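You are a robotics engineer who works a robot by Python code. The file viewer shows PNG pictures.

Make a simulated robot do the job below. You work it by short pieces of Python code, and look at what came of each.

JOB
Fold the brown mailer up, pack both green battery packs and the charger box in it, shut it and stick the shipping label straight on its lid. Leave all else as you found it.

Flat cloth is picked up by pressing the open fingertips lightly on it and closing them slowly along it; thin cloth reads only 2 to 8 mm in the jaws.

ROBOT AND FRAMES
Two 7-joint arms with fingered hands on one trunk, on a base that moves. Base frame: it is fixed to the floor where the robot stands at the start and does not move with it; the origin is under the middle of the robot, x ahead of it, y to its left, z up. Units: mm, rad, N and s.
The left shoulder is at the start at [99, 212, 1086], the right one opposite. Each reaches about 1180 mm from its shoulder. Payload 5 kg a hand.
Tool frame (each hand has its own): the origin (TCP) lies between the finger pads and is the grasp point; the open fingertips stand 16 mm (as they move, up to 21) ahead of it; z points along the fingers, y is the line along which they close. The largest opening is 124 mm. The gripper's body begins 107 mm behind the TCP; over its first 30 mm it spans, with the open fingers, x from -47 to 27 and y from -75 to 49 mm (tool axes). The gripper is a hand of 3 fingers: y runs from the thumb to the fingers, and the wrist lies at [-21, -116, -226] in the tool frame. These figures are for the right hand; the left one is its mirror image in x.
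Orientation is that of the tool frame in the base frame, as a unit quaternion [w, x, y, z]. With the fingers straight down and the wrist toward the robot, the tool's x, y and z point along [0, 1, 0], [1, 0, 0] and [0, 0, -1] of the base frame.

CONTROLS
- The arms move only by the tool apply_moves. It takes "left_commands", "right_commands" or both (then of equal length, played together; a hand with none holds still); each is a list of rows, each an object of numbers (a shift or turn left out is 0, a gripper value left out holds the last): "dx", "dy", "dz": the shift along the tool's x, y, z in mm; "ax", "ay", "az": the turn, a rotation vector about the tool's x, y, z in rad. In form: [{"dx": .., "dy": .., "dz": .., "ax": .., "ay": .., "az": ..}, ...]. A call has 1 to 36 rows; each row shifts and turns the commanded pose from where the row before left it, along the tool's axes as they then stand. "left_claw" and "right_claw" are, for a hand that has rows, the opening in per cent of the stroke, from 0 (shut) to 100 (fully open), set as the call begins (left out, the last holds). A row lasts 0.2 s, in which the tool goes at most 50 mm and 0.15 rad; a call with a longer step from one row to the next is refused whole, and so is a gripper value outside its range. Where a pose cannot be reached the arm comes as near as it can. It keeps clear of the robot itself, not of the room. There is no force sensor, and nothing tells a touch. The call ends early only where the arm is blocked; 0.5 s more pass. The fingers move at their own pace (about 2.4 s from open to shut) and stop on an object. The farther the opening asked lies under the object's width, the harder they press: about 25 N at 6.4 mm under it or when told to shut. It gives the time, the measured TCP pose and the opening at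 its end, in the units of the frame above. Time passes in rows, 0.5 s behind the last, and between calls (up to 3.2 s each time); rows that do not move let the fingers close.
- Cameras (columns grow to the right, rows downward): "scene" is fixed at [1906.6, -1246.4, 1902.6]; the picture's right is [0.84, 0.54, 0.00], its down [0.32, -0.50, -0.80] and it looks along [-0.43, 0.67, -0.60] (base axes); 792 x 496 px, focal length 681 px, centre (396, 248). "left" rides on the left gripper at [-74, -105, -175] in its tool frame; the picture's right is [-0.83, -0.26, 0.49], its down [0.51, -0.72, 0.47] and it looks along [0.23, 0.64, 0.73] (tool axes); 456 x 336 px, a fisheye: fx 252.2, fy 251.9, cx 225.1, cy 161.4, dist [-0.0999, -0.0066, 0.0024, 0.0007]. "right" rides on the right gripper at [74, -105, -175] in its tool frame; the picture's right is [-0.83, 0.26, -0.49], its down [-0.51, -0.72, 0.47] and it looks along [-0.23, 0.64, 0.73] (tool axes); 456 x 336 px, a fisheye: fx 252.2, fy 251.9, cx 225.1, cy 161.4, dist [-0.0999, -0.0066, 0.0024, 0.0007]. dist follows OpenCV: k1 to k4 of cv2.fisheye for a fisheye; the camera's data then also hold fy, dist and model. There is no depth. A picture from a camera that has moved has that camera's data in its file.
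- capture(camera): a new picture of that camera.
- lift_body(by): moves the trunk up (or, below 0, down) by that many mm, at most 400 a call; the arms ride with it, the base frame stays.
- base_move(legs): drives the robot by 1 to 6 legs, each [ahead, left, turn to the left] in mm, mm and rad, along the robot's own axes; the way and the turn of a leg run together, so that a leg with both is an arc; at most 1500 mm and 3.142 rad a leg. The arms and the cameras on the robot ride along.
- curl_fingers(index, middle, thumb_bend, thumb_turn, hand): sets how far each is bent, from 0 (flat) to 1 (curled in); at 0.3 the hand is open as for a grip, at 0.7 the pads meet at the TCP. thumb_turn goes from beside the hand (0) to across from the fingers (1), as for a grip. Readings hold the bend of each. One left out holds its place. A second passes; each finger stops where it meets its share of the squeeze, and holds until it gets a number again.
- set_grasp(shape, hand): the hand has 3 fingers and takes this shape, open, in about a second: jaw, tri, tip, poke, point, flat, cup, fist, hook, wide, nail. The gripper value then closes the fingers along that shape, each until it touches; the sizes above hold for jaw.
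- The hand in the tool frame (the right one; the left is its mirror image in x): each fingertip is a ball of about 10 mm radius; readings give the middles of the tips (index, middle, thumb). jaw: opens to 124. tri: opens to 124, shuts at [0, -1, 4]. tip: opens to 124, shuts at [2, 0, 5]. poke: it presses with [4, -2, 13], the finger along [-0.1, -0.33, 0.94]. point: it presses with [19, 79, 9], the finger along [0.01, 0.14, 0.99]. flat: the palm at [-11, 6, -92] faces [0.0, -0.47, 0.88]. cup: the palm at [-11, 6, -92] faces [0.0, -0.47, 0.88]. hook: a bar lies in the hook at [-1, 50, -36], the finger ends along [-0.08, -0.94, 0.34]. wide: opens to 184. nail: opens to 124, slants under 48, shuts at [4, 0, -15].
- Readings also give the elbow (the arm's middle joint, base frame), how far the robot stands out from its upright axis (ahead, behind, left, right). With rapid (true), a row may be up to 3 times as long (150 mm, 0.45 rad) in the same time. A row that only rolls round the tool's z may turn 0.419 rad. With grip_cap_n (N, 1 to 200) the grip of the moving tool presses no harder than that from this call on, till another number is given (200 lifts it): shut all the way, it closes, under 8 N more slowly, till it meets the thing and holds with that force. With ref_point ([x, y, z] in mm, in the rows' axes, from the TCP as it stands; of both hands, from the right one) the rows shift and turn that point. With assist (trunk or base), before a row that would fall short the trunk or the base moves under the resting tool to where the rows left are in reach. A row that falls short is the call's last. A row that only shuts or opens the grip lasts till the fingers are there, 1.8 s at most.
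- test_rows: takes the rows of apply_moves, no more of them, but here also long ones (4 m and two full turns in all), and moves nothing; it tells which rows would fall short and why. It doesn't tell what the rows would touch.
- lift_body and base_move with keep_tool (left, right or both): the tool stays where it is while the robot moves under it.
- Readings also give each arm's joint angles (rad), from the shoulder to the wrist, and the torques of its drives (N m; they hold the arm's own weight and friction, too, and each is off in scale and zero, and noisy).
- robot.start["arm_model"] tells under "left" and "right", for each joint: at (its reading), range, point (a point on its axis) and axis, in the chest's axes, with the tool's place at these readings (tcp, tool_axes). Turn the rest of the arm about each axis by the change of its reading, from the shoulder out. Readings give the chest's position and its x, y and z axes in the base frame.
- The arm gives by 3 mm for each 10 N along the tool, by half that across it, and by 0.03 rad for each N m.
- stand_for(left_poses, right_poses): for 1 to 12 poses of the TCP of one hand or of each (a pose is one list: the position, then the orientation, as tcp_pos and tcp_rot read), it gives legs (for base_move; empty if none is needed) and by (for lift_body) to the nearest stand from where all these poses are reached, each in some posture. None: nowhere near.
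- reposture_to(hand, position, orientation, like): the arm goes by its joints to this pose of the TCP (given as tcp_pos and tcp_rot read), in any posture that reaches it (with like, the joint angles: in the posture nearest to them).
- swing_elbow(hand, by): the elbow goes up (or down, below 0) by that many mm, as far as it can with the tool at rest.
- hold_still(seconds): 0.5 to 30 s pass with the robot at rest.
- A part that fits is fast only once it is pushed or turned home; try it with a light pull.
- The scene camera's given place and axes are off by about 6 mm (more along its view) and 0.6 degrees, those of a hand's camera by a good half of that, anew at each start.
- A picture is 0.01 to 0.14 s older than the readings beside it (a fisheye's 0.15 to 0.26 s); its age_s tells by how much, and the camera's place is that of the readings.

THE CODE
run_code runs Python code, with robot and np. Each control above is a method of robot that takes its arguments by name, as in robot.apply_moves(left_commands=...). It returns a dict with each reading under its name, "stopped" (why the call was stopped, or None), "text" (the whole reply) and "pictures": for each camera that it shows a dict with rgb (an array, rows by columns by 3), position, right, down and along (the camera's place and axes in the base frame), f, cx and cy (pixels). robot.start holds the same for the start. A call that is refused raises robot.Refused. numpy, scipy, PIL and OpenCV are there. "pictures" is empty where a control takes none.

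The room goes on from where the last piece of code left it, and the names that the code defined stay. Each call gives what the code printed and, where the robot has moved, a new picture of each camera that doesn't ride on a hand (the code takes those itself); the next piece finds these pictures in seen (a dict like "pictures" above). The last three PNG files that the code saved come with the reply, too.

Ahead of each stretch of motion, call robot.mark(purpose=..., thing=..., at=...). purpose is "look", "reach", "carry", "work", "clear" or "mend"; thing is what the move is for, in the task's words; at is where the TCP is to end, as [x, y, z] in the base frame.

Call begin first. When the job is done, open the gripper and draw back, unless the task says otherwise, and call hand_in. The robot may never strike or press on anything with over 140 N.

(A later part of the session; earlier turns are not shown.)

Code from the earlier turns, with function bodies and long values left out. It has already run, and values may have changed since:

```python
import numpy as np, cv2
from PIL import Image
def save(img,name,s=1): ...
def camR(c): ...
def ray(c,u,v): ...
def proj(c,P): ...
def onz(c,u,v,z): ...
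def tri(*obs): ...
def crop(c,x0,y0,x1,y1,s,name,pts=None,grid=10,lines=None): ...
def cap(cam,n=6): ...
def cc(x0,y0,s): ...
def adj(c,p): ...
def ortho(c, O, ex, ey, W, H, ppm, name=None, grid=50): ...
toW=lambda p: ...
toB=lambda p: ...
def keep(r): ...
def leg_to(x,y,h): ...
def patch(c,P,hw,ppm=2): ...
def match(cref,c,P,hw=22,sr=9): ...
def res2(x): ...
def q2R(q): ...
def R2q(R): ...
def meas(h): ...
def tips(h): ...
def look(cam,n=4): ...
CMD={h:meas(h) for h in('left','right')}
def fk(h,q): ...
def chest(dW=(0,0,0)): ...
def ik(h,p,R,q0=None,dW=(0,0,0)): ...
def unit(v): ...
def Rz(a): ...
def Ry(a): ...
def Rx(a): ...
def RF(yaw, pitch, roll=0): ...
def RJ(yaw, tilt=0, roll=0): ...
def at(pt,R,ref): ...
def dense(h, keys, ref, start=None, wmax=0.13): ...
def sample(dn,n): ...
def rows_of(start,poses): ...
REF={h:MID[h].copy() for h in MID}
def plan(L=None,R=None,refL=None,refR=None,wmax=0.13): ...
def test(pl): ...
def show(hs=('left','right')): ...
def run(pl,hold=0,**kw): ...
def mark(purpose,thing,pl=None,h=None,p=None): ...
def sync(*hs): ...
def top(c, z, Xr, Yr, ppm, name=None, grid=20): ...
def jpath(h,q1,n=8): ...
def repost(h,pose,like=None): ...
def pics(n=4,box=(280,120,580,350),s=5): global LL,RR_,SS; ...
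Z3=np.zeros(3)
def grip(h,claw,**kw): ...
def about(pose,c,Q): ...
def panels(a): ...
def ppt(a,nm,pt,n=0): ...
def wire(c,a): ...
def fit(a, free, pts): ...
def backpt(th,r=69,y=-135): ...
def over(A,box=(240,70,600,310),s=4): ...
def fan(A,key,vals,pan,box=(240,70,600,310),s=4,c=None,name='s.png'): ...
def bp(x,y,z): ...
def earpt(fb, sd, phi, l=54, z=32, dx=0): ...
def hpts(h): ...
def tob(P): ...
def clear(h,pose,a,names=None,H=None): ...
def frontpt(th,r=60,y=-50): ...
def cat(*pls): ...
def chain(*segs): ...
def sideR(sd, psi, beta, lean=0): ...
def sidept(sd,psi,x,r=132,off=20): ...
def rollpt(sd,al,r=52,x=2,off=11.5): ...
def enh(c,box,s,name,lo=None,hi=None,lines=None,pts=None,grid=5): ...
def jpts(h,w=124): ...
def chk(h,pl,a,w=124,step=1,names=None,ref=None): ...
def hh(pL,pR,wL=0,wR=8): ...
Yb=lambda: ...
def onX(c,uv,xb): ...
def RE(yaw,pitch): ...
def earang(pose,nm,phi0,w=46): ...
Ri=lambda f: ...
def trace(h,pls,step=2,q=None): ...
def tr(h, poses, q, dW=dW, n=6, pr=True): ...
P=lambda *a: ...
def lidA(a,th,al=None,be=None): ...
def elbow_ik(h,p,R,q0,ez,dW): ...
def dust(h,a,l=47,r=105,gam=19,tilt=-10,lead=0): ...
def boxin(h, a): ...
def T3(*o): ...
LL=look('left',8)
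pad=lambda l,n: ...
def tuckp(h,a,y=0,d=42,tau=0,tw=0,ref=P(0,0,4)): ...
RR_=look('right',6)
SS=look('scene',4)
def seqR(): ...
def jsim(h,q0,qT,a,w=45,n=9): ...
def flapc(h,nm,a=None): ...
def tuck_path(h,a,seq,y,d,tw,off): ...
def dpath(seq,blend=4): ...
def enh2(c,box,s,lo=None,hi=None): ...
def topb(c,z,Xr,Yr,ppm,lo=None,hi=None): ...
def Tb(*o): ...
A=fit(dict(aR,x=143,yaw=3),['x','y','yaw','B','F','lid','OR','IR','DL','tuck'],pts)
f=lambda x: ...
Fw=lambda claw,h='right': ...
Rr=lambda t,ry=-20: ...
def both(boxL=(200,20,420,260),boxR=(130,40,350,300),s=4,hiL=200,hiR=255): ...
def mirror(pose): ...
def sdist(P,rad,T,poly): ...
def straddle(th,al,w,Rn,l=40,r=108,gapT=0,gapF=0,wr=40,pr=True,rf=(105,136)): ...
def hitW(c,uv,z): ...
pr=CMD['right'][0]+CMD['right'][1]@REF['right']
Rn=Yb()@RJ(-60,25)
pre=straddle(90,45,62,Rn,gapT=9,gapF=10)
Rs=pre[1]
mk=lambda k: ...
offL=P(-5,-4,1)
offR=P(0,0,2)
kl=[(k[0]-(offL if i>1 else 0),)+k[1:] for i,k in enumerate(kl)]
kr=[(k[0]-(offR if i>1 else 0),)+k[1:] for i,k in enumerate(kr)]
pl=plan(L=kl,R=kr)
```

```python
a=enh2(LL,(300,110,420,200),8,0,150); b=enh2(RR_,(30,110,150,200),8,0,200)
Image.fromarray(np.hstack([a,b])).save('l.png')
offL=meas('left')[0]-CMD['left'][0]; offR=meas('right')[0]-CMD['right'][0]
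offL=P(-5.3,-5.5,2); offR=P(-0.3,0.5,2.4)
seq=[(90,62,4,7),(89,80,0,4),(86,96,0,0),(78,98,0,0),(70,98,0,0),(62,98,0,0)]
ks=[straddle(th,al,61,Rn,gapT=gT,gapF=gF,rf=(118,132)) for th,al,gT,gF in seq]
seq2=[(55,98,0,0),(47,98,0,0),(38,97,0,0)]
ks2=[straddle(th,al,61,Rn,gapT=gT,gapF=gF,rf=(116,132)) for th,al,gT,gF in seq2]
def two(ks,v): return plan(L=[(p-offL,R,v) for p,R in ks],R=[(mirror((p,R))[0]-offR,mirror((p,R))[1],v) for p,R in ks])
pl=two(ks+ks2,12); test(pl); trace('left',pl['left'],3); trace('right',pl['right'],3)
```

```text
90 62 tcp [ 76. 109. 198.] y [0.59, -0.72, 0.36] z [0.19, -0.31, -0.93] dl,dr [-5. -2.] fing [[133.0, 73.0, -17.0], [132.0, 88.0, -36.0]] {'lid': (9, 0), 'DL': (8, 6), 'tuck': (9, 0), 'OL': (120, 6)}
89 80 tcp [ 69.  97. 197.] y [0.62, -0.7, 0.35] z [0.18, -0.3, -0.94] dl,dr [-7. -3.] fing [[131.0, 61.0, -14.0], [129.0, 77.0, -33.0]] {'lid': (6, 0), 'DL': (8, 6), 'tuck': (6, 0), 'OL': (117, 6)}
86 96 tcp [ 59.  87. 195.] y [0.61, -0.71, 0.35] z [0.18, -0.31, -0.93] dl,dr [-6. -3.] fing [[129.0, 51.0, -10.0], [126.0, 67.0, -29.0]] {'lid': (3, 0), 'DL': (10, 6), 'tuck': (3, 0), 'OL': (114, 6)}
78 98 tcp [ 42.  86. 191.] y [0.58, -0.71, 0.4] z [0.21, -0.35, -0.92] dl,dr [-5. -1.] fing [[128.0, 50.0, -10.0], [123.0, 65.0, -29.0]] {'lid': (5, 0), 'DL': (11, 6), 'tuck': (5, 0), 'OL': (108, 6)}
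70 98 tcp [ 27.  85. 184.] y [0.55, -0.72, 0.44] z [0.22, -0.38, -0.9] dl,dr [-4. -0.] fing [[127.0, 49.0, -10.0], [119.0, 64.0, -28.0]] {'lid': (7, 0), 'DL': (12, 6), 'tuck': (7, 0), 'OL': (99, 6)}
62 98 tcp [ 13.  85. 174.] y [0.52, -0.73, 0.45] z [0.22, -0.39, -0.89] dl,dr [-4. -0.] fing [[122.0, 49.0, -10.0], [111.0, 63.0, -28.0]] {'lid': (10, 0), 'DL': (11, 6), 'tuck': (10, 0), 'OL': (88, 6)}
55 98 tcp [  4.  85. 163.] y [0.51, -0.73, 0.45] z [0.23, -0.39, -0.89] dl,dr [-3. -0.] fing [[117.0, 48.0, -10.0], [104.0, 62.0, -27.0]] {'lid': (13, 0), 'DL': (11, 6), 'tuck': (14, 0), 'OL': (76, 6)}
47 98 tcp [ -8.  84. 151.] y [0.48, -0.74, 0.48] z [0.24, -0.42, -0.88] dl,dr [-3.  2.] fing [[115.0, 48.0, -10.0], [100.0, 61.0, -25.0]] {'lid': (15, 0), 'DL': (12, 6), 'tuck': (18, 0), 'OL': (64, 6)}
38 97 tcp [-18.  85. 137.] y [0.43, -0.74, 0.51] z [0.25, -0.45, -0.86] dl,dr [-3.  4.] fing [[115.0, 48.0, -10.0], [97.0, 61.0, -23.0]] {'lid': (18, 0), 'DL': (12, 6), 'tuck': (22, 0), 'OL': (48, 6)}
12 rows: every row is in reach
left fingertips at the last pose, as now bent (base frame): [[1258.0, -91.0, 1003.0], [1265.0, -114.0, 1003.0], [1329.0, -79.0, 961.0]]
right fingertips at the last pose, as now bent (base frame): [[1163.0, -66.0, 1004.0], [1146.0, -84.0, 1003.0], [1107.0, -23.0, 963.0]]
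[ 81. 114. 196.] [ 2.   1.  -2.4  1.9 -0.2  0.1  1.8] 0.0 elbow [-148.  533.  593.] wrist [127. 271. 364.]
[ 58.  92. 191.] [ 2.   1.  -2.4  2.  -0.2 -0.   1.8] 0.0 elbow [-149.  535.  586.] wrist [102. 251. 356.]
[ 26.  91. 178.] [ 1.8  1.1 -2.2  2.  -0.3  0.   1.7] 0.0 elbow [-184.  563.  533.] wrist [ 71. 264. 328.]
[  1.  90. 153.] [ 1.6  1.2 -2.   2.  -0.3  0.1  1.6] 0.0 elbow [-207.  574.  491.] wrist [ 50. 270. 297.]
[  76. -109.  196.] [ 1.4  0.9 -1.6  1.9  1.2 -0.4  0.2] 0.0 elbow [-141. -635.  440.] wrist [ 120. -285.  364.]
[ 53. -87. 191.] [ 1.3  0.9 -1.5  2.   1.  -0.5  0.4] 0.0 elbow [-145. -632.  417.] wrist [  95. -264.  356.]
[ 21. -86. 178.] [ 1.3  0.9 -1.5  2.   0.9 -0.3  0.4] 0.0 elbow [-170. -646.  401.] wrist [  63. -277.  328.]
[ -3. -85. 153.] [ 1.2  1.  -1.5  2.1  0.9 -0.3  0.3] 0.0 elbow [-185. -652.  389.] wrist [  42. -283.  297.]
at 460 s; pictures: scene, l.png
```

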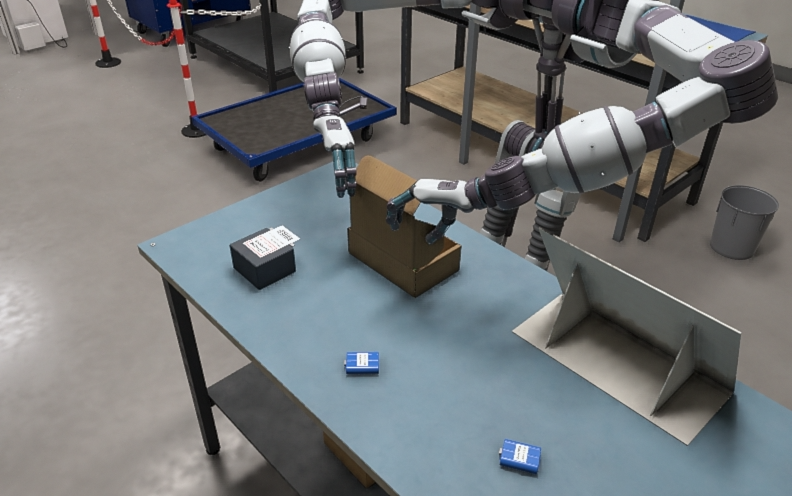

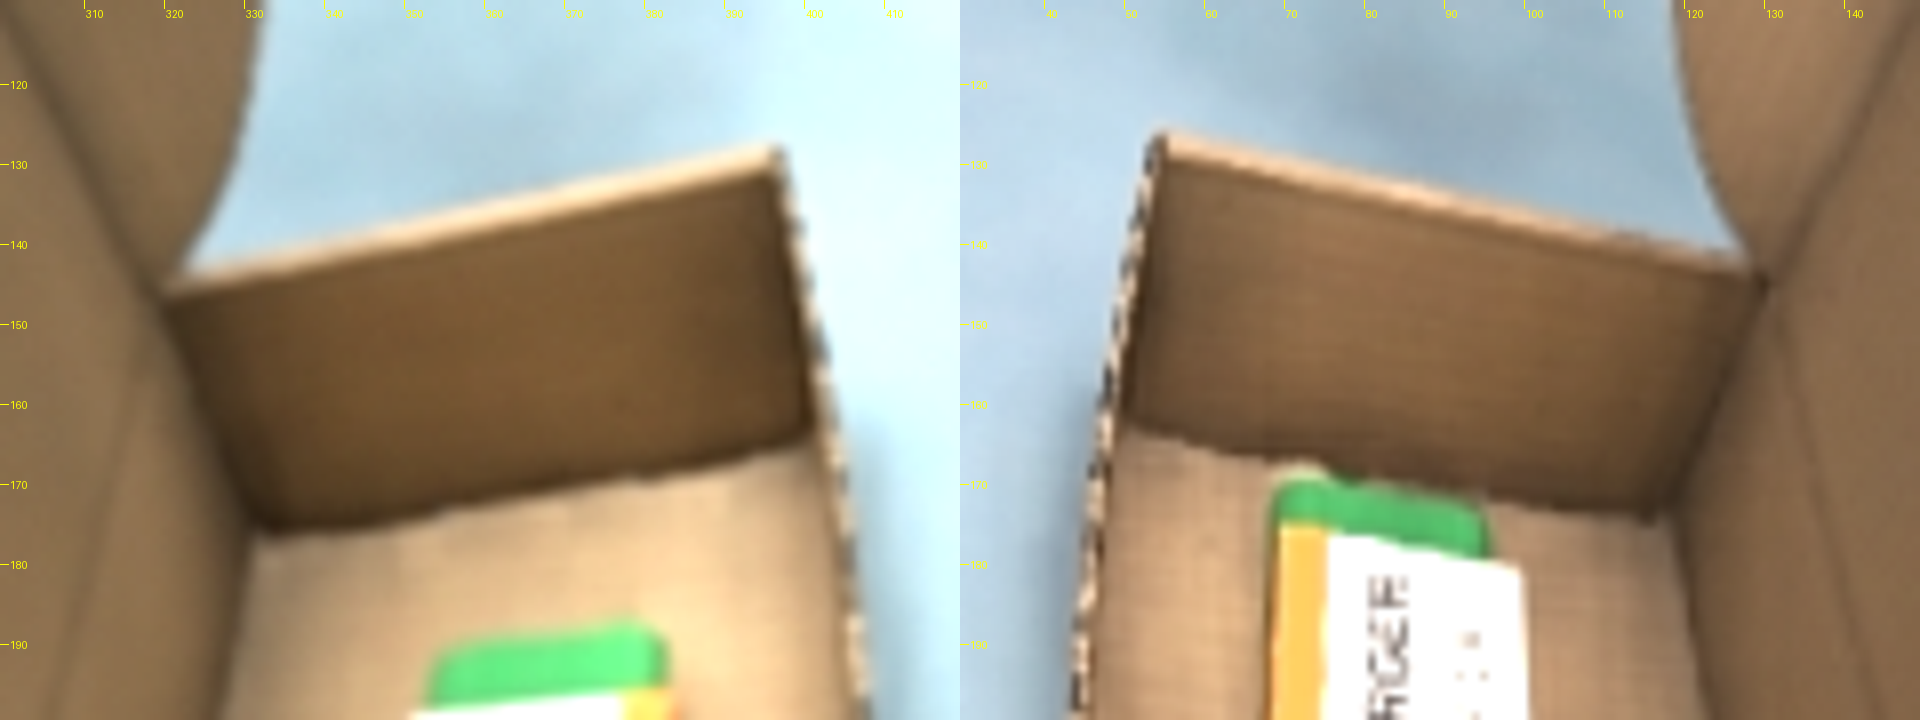

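```python
pl=two(ks,8)
mark('work','dust flaps and lid of the mailer',pl,'left')
run(pl)
print(tob(tips('left')).round(1),tob(tips('right')).round(1))
pics(); A=lidA(A,62,98); over(A,(310,130,480,310),6)
```

```text
t 463.2 rows 12
left tcp [152.5  78.1 172.9] off [-5.  -2.7  1.3] rot mrad [ 4.6 -3.1  4.4] ref off [-5.  -2.7  1.3] w 61.0 [0.5, 0.5, 0.52, 0.99]
   tips [[168.9, 41.8, 187.1], [187.1, 56.3, 185.4], [131.8, 106.0, 151.7]] elbow [-190.  567.  529.] q [1.778, 1.126, -2.15, 2.046, -0.323, 0.002, 1.719]
right tcp [153.4 -93.7 172.9] off [1.7 1.2 1.7] rot mrad [-4.6 -0.2 -2.2] ref off [1.7 1.2 1.7] w 61.1 [0.5, 0.5, 0.51, 1.0]
   tips [[168.4, -56.9, 186.5], [189.1, -71.3, 185.8], [131.0, -122.4, 150.5]] elbow [-164. -646.  418.] q [1.332, 0.958, -1.599, 2.054, 0.822, -0.305, 0.489]
[[ 30.2  51.4 187.1]
 [ 48.3  66.  185.4]
 [ -7.2 115.5 151.7]] [[  30.2  -47.2  186.5]
 [  50.9  -61.5  185.8]
 [  -6.9 -113.   150.5]]
at 463 s; pictures: scene, s.png, l.png
```

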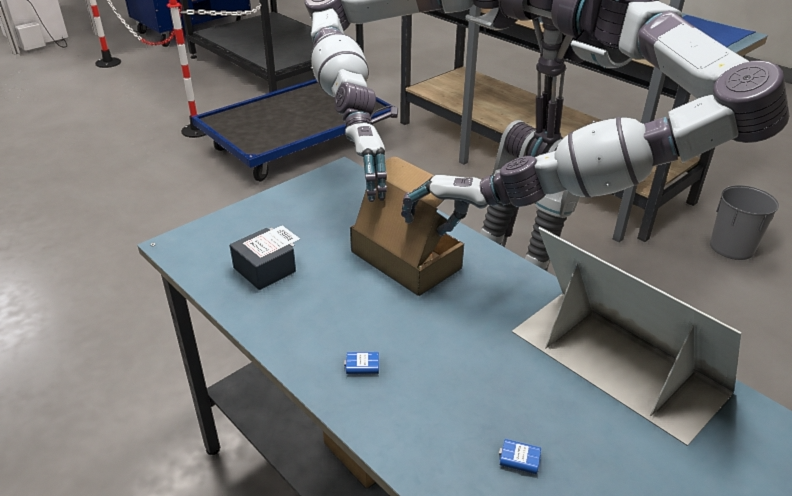

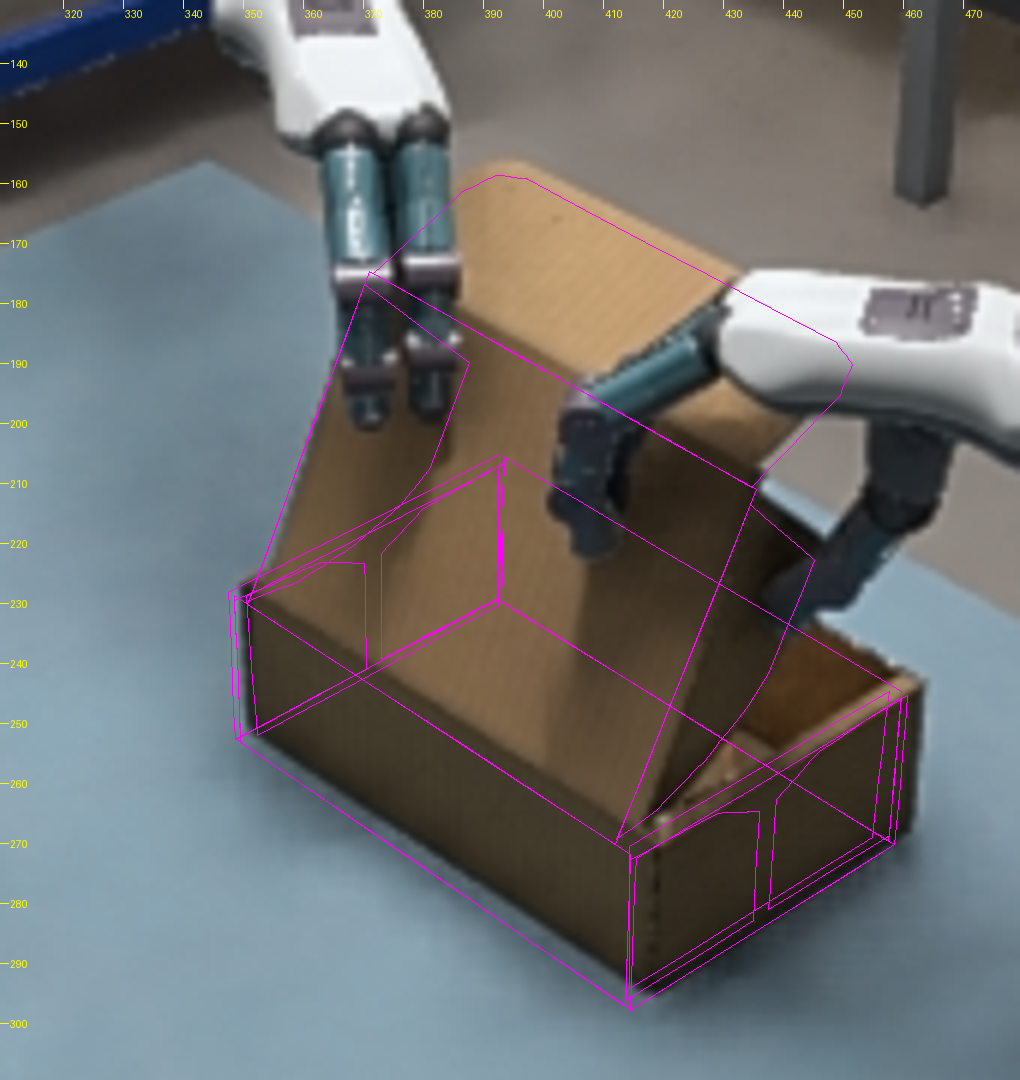

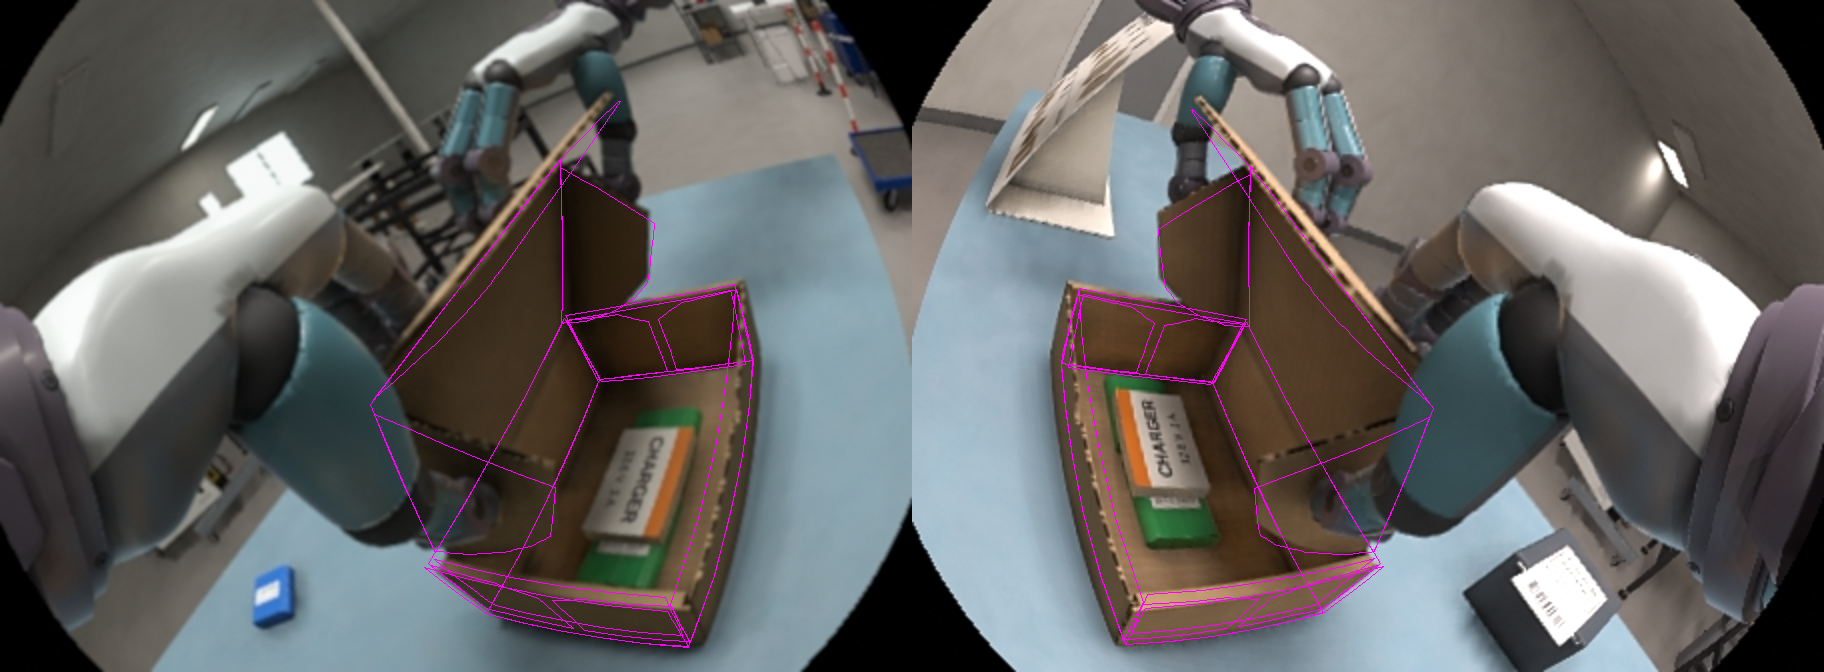

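```python
a=enh2(LL,(200,40,400,336),4,0,200); b=enh2(RR_,(56,40,256,336),4,0,220)
Image.fromarray(np.hstack([a,b])).save('l.png'); crop(SS,330,140,480,310,7,'s.png')
```

```text
at 463 s; pictures: l.png, s.png
```

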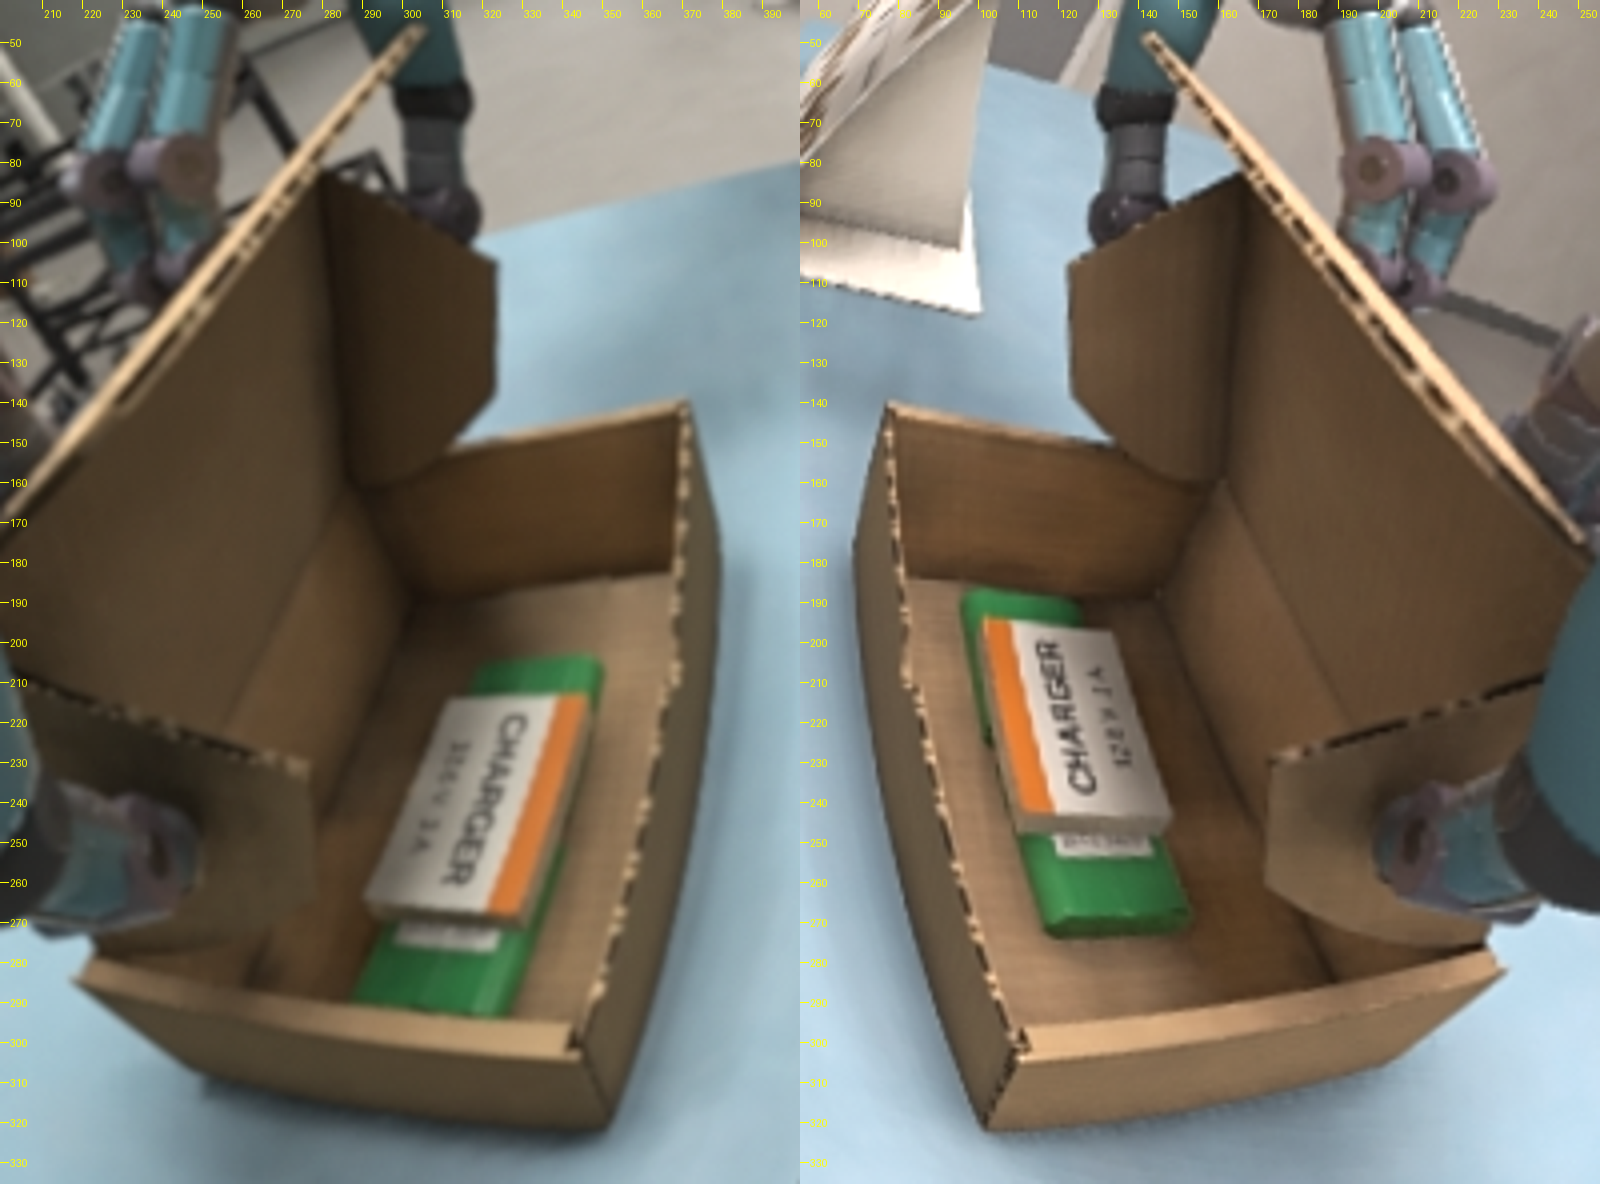

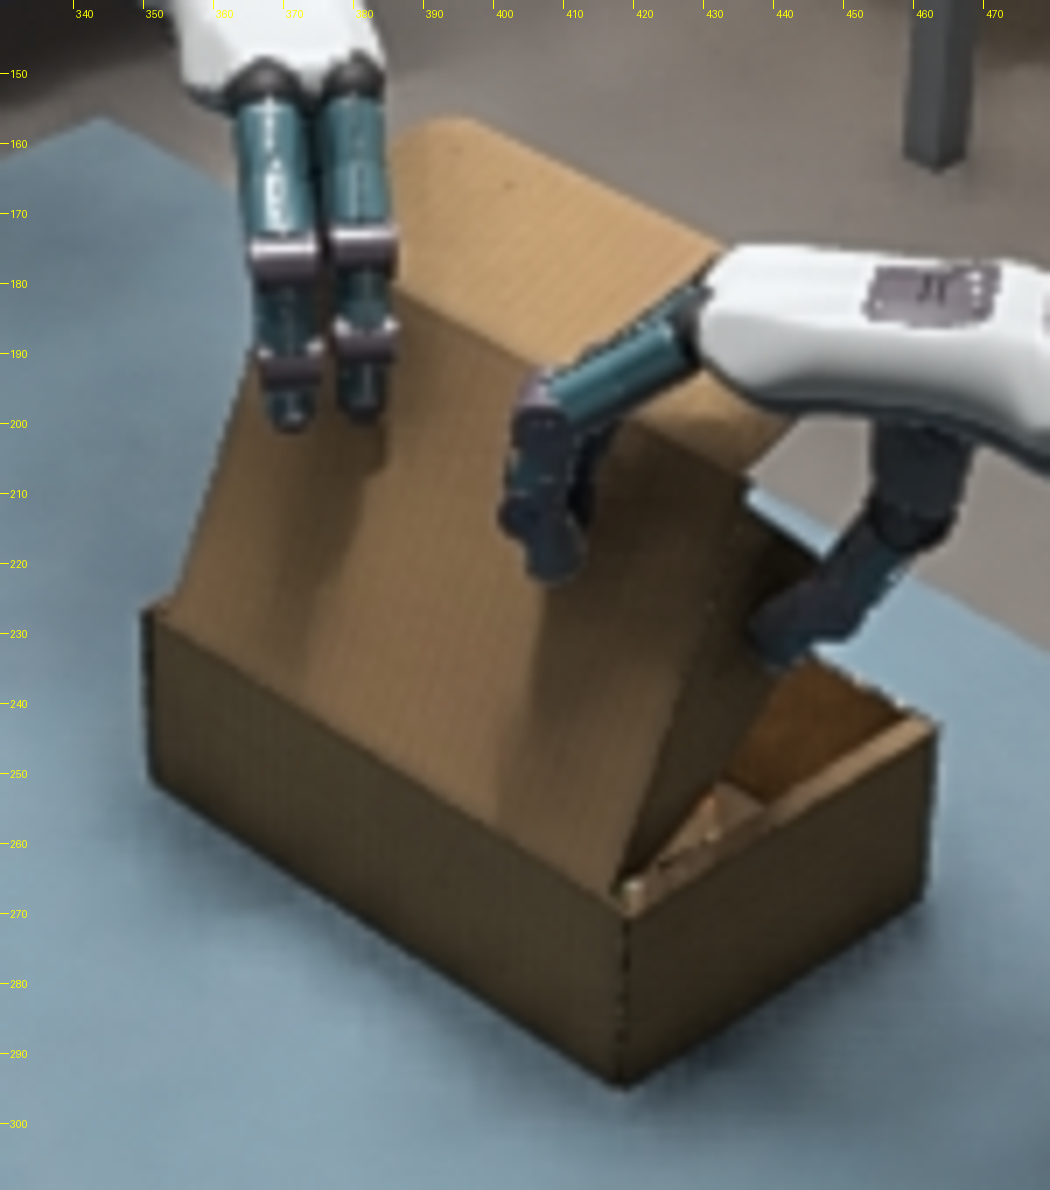

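```python
pts=[(SS,(418.7,295),'base',(76.5,120)),(SS,(351.3,250.5),'base',(76.5,-120)),(SS,(461.5,268),'base',(-76.5,120)),(SS,(436.5,208.3),'lid',(149,108.5)),(SS,(419,270),'OL',(77,-77)),(SS,(463.3,243.5),'OL',(77,77)),(SS,(350,227),'OR',(77,77)),
(LL,(352,322),'base',(-76.5,120)),(LL,(345,304),'OL',(77,77)),(LL,(218,284.5),'OL',(77,-77)),(LL,(372,140),'OR',(77,-77)),(LL,(324,105),'DR',(69,119)),(LL,(323.5,138),'DR',(69,70)),(LL,(277,231),'DL',(69,-119)),(LL,(279,263),'DL',(69,-70)),(LL,(305,47),'tuck',(69,-91)),
(RR_,(101,322),'base',(-76.5,-120)),(RR_,(110,304),'OR',(77,-77)),(RR_,(231.5,282),'OR',(77,77)),(RR_,(77,140),'OL',(77,77)),(RR_,(122.5,105.5),'DL',(69,-119)),(RR_,(123.5,138),'DL',(69,-70)),(RR_,(172.5,230),'DR',(69,119)),(RR_,(172,260),'DR',(69,70)),(RR_,(142,48),'tuck',(69,91))]
A.update(fit(A,['x','y','yaw','lid','DL','DR','tuck'],pts)); th=180-A['B']-A['lid']; print(th)
print(flapc('left','lid'),flapc('right','lid'),flapc('left','DL'),flapc('right','DR'))
over(A,(310,130,480,310),6)
```

```text
{'x': 128.5, 'y': -9.2, 'yaw': 0.6, 'lid': 22.8, 'DL': 99.7, 'DR': 102.2, 'tuck': 44.7} px 2.9
67.2276490013786
[[116.3, 50.6, -10.2], [107.6, 64.9, -26.5], [97.7, 115.2, 37.2]] [[116.2, -48.1, -8.5], [107.7, -62.7, -27.2], [97.8, -113.3, 40.5]] [[-0.3, -116.3, 58.8], [-18.7, -107.6, 47.4], [35.5, -97.7, -12.9]] [[4.4, 116.2, 60.9], [-16.9, 107.7, 50.5], [38.6, 97.8, -13.2]]
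at 463 s; pictures: s.png, l.png
```

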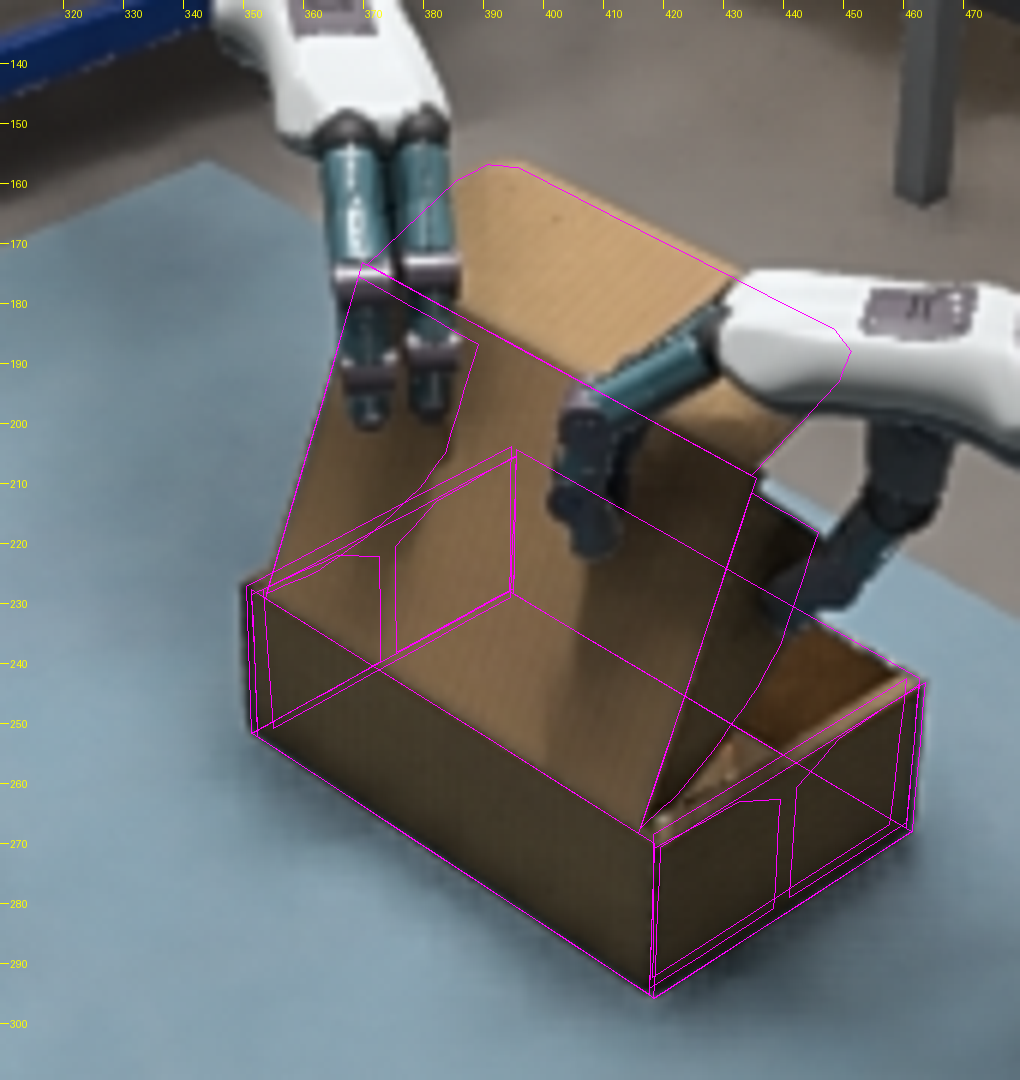

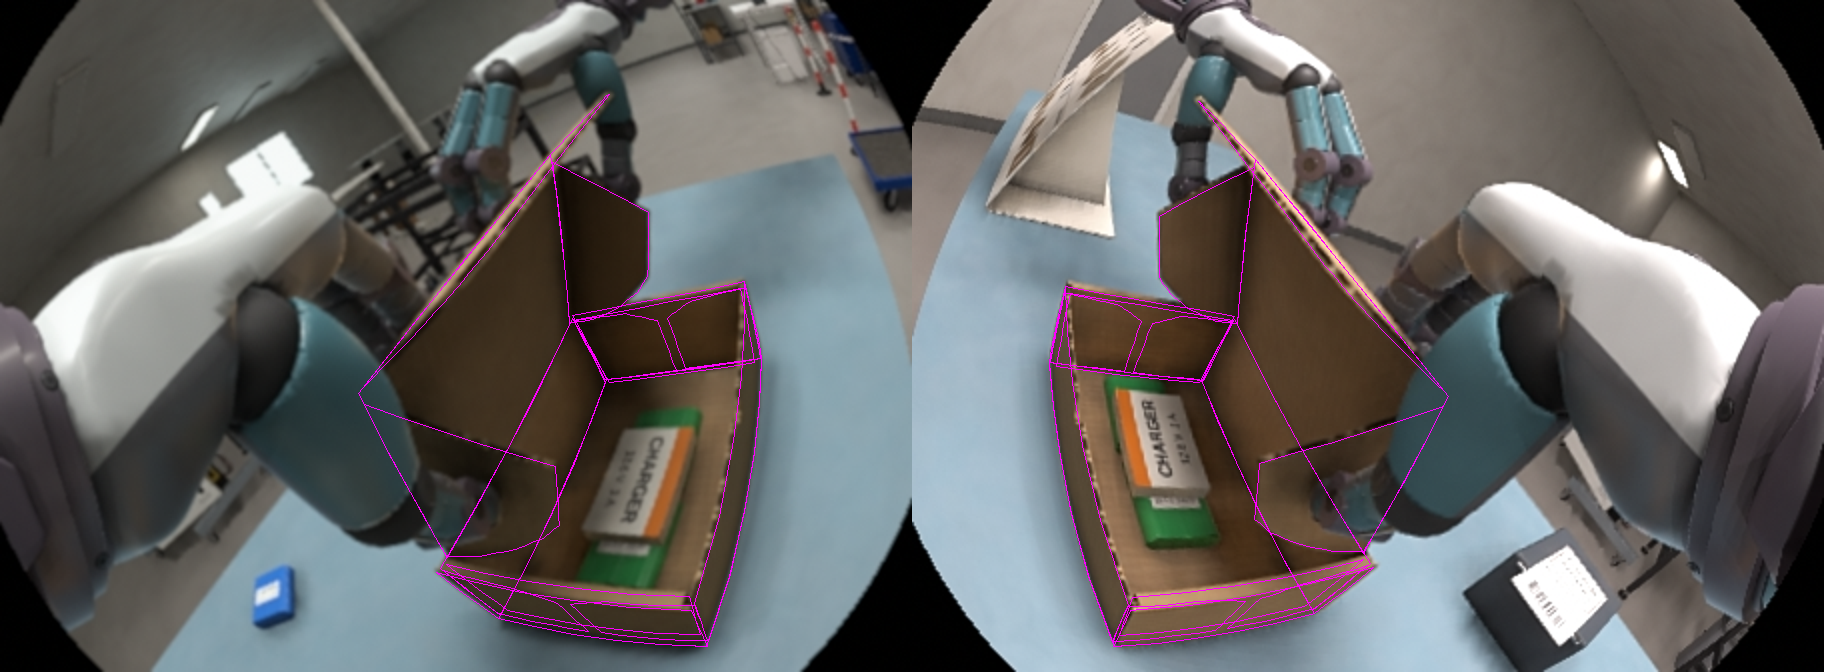

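```python
Rn=Yb()@RJ(-60,25)
offL=P(-5,-3,1.3); offR=P(1.5,1,1.7)
seq2=[(60,99,100),(52,99,102),(45,98,105),(38,97,108)]
ks2=[straddle(th_,al,61,Rn,l=38,r=r_,gapT=2.7,gapF=-0.7,rf=(113,120)) for th_,al,r_ in seq2]
pl=two(ks2,8)
mark('work','dust flaps and lid of the mailer',pl,'left')
run(pl)
print(tob(tips('left')).round(1),tob(tips('right')).round(1))
pics(); A=lidA(A,38,98); over(A,(310,130,480,310),6)
```

```text
60 99 tcp [ 14.  86. 164.] y [0.5, -0.74, 0.45] z [0.22, -0.39, -0.89] dl,dr [-3.  0.] fing [[113.0, 50.0, -9.0], [102.0, 64.0, -27.0]] {'lid': (10, 0), 'DL': (14, 6), 'tuck': (13, 0), 'OL': (78, 6)}
52 99 tcp [  2.  86. 155.] y [0.47, -0.75, 0.47] z [0.23, -0.41, -0.88] dl,dr [-2.  2.] fing [[112.0, 49.0, -9.0], [99.0, 63.0, -26.0]] {'lid': (13, 0), 'DL': (14, 6), 'tuck': (16, 0), 'OL': (68, 6)}
45 98 tcp [ -8.  87. 146.] y [0.45, -0.75, 0.48] z [0.23, -0.42, -0.88] dl,dr [-2.  2.] fing [[112.0, 50.0, -9.0], [97.0, 62.0, -24.0]] {'lid': (15, 0), 'DL': (14, 6), 'tuck': (19, 0), 'OL': (59, 6)}
38 97 tcp [-17.  87. 136.] y [0.44, -0.76, 0.49] z [0.24, -0.43, -0.87] dl,dr [-2.  3.] fing [[112.0, 50.0, -9.0], [95.0, 63.0, -23.0]] {'lid': (18, 0), 'DL': (14, 6), 'tuck': (23, 0), 'OL': (49, 6)}
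t 465.1 rows 7
left tcp [112.1  76.5 136.9] off [-3.7 -4.3  1.8] rot mrad [ 1.2  1.  -0.8] ref off [-3.7 -4.3  1.8] w 61.7 [0.5, 0.5, 0.52, 1.0]
   tips [[124.7, 39.9, 151.8], [144.3, 52.5, 151.7], [94.6, 106.6, 113.6]] elbow [-228.  578.  463.] q [1.445, 1.197, -1.868, 2.065, -0.391, 0.063, 1.587]
right tcp [110.2 -96.8 137.2] off [-0.9  0.7  2.5] rot mrad [-6.1  1.9 -2.3] ref off [-0.9  0.7  2.5] w 62.1 [0.5, 0.5, 0.51, 1.0]
   tips [[121.4, -59.6, 152.7], [142.7, -71.2, 152.3], [92.5, -127.0, 113.5]] elbow [-185. -656.  409.] q [1.285, 0.997, -1.663, 2.075, 0.799, -0.168, 0.38]
[[ -3.4  49.2 151.8]
 [ 16.4  61.5 151.7]
 [-32.8 116.1 113.6]] [[  -7.7  -50.4  152.7]
 [  13.5  -62.2  152.3]
 [ -37.2 -117.4  113.5]]
at 465 s; pictures: scene, s.png, l.png
```

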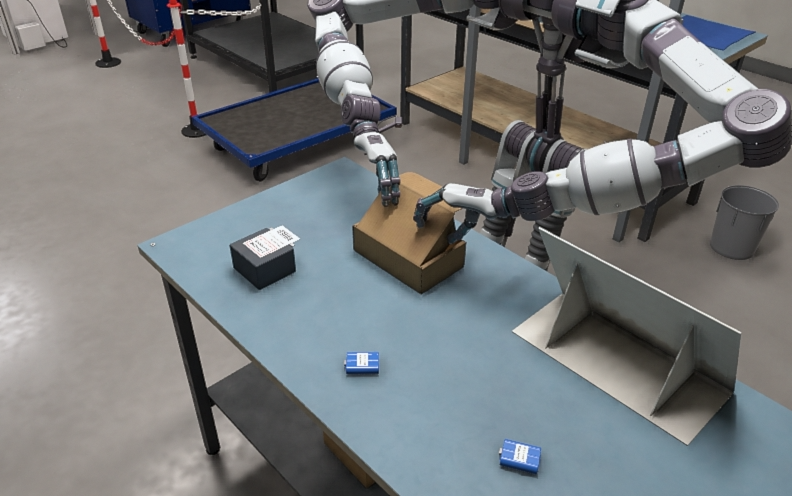

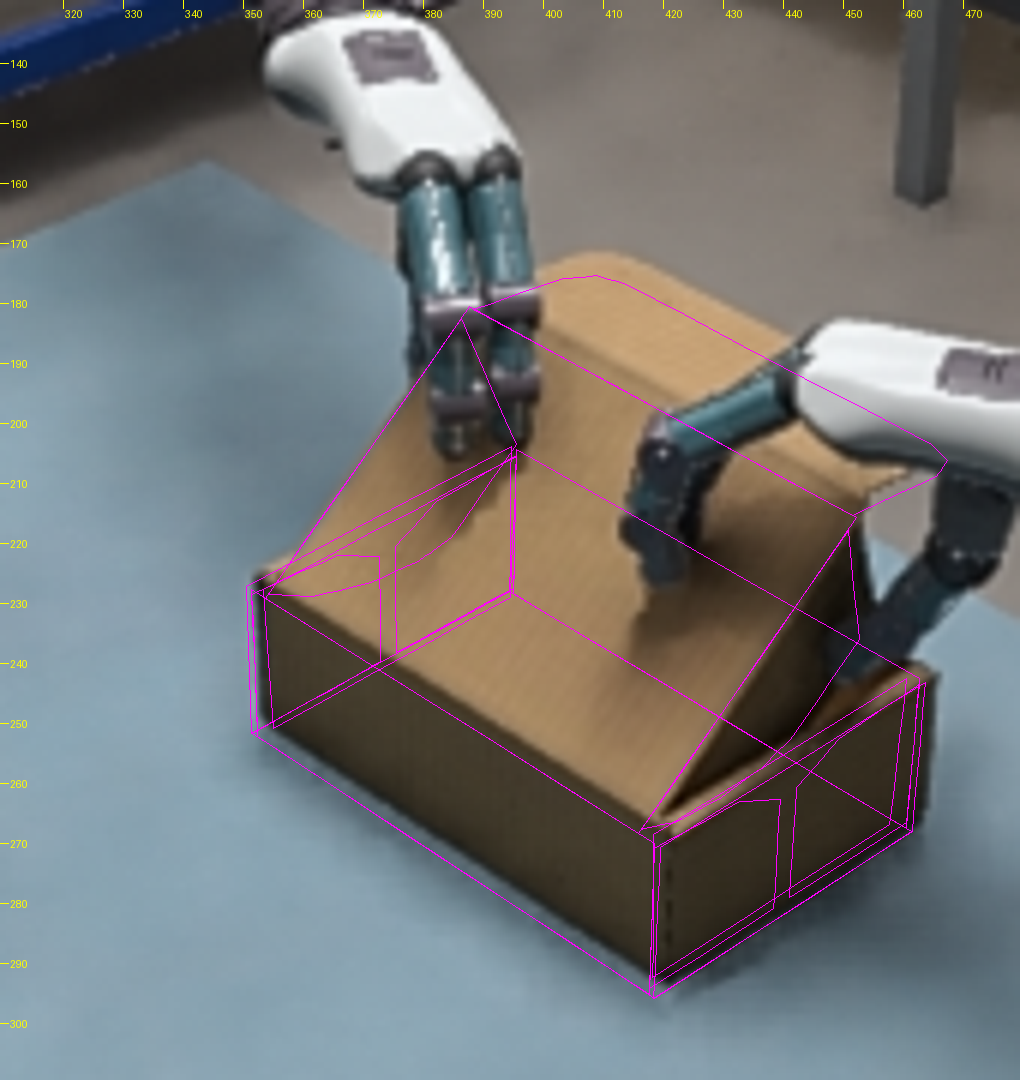

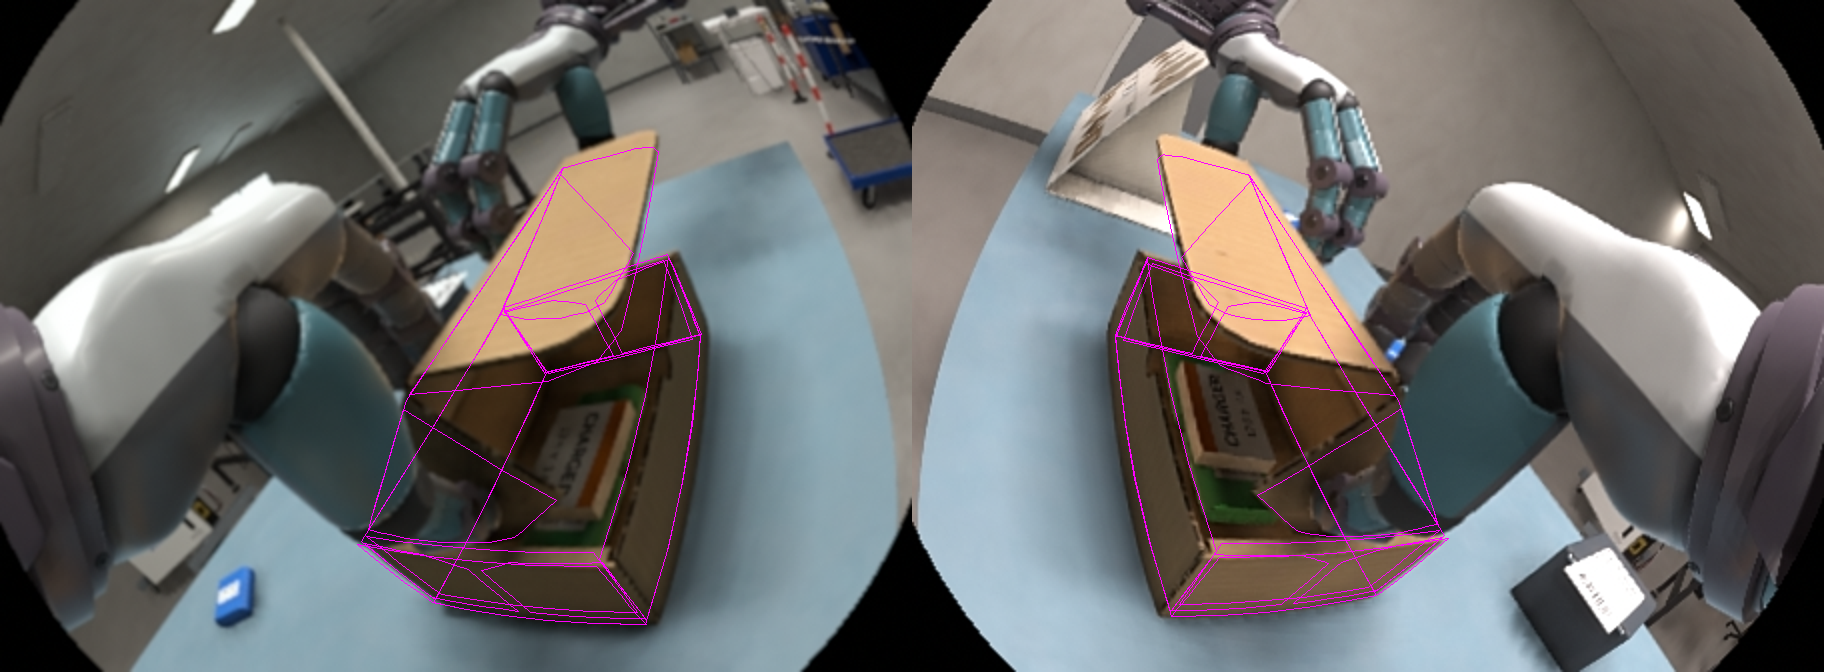

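```python
a=enh2(LL,(170,50,370,330),4,0,180); b=enh2(RR_,(86,50,286,330),4,0,190)
Image.fromarray(np.hstack([a,b])).save('l.png'); crop(SS,335,150,485,310,7,'s.png')
```

```text
at 465 s; pictures: l.png, s.png
```

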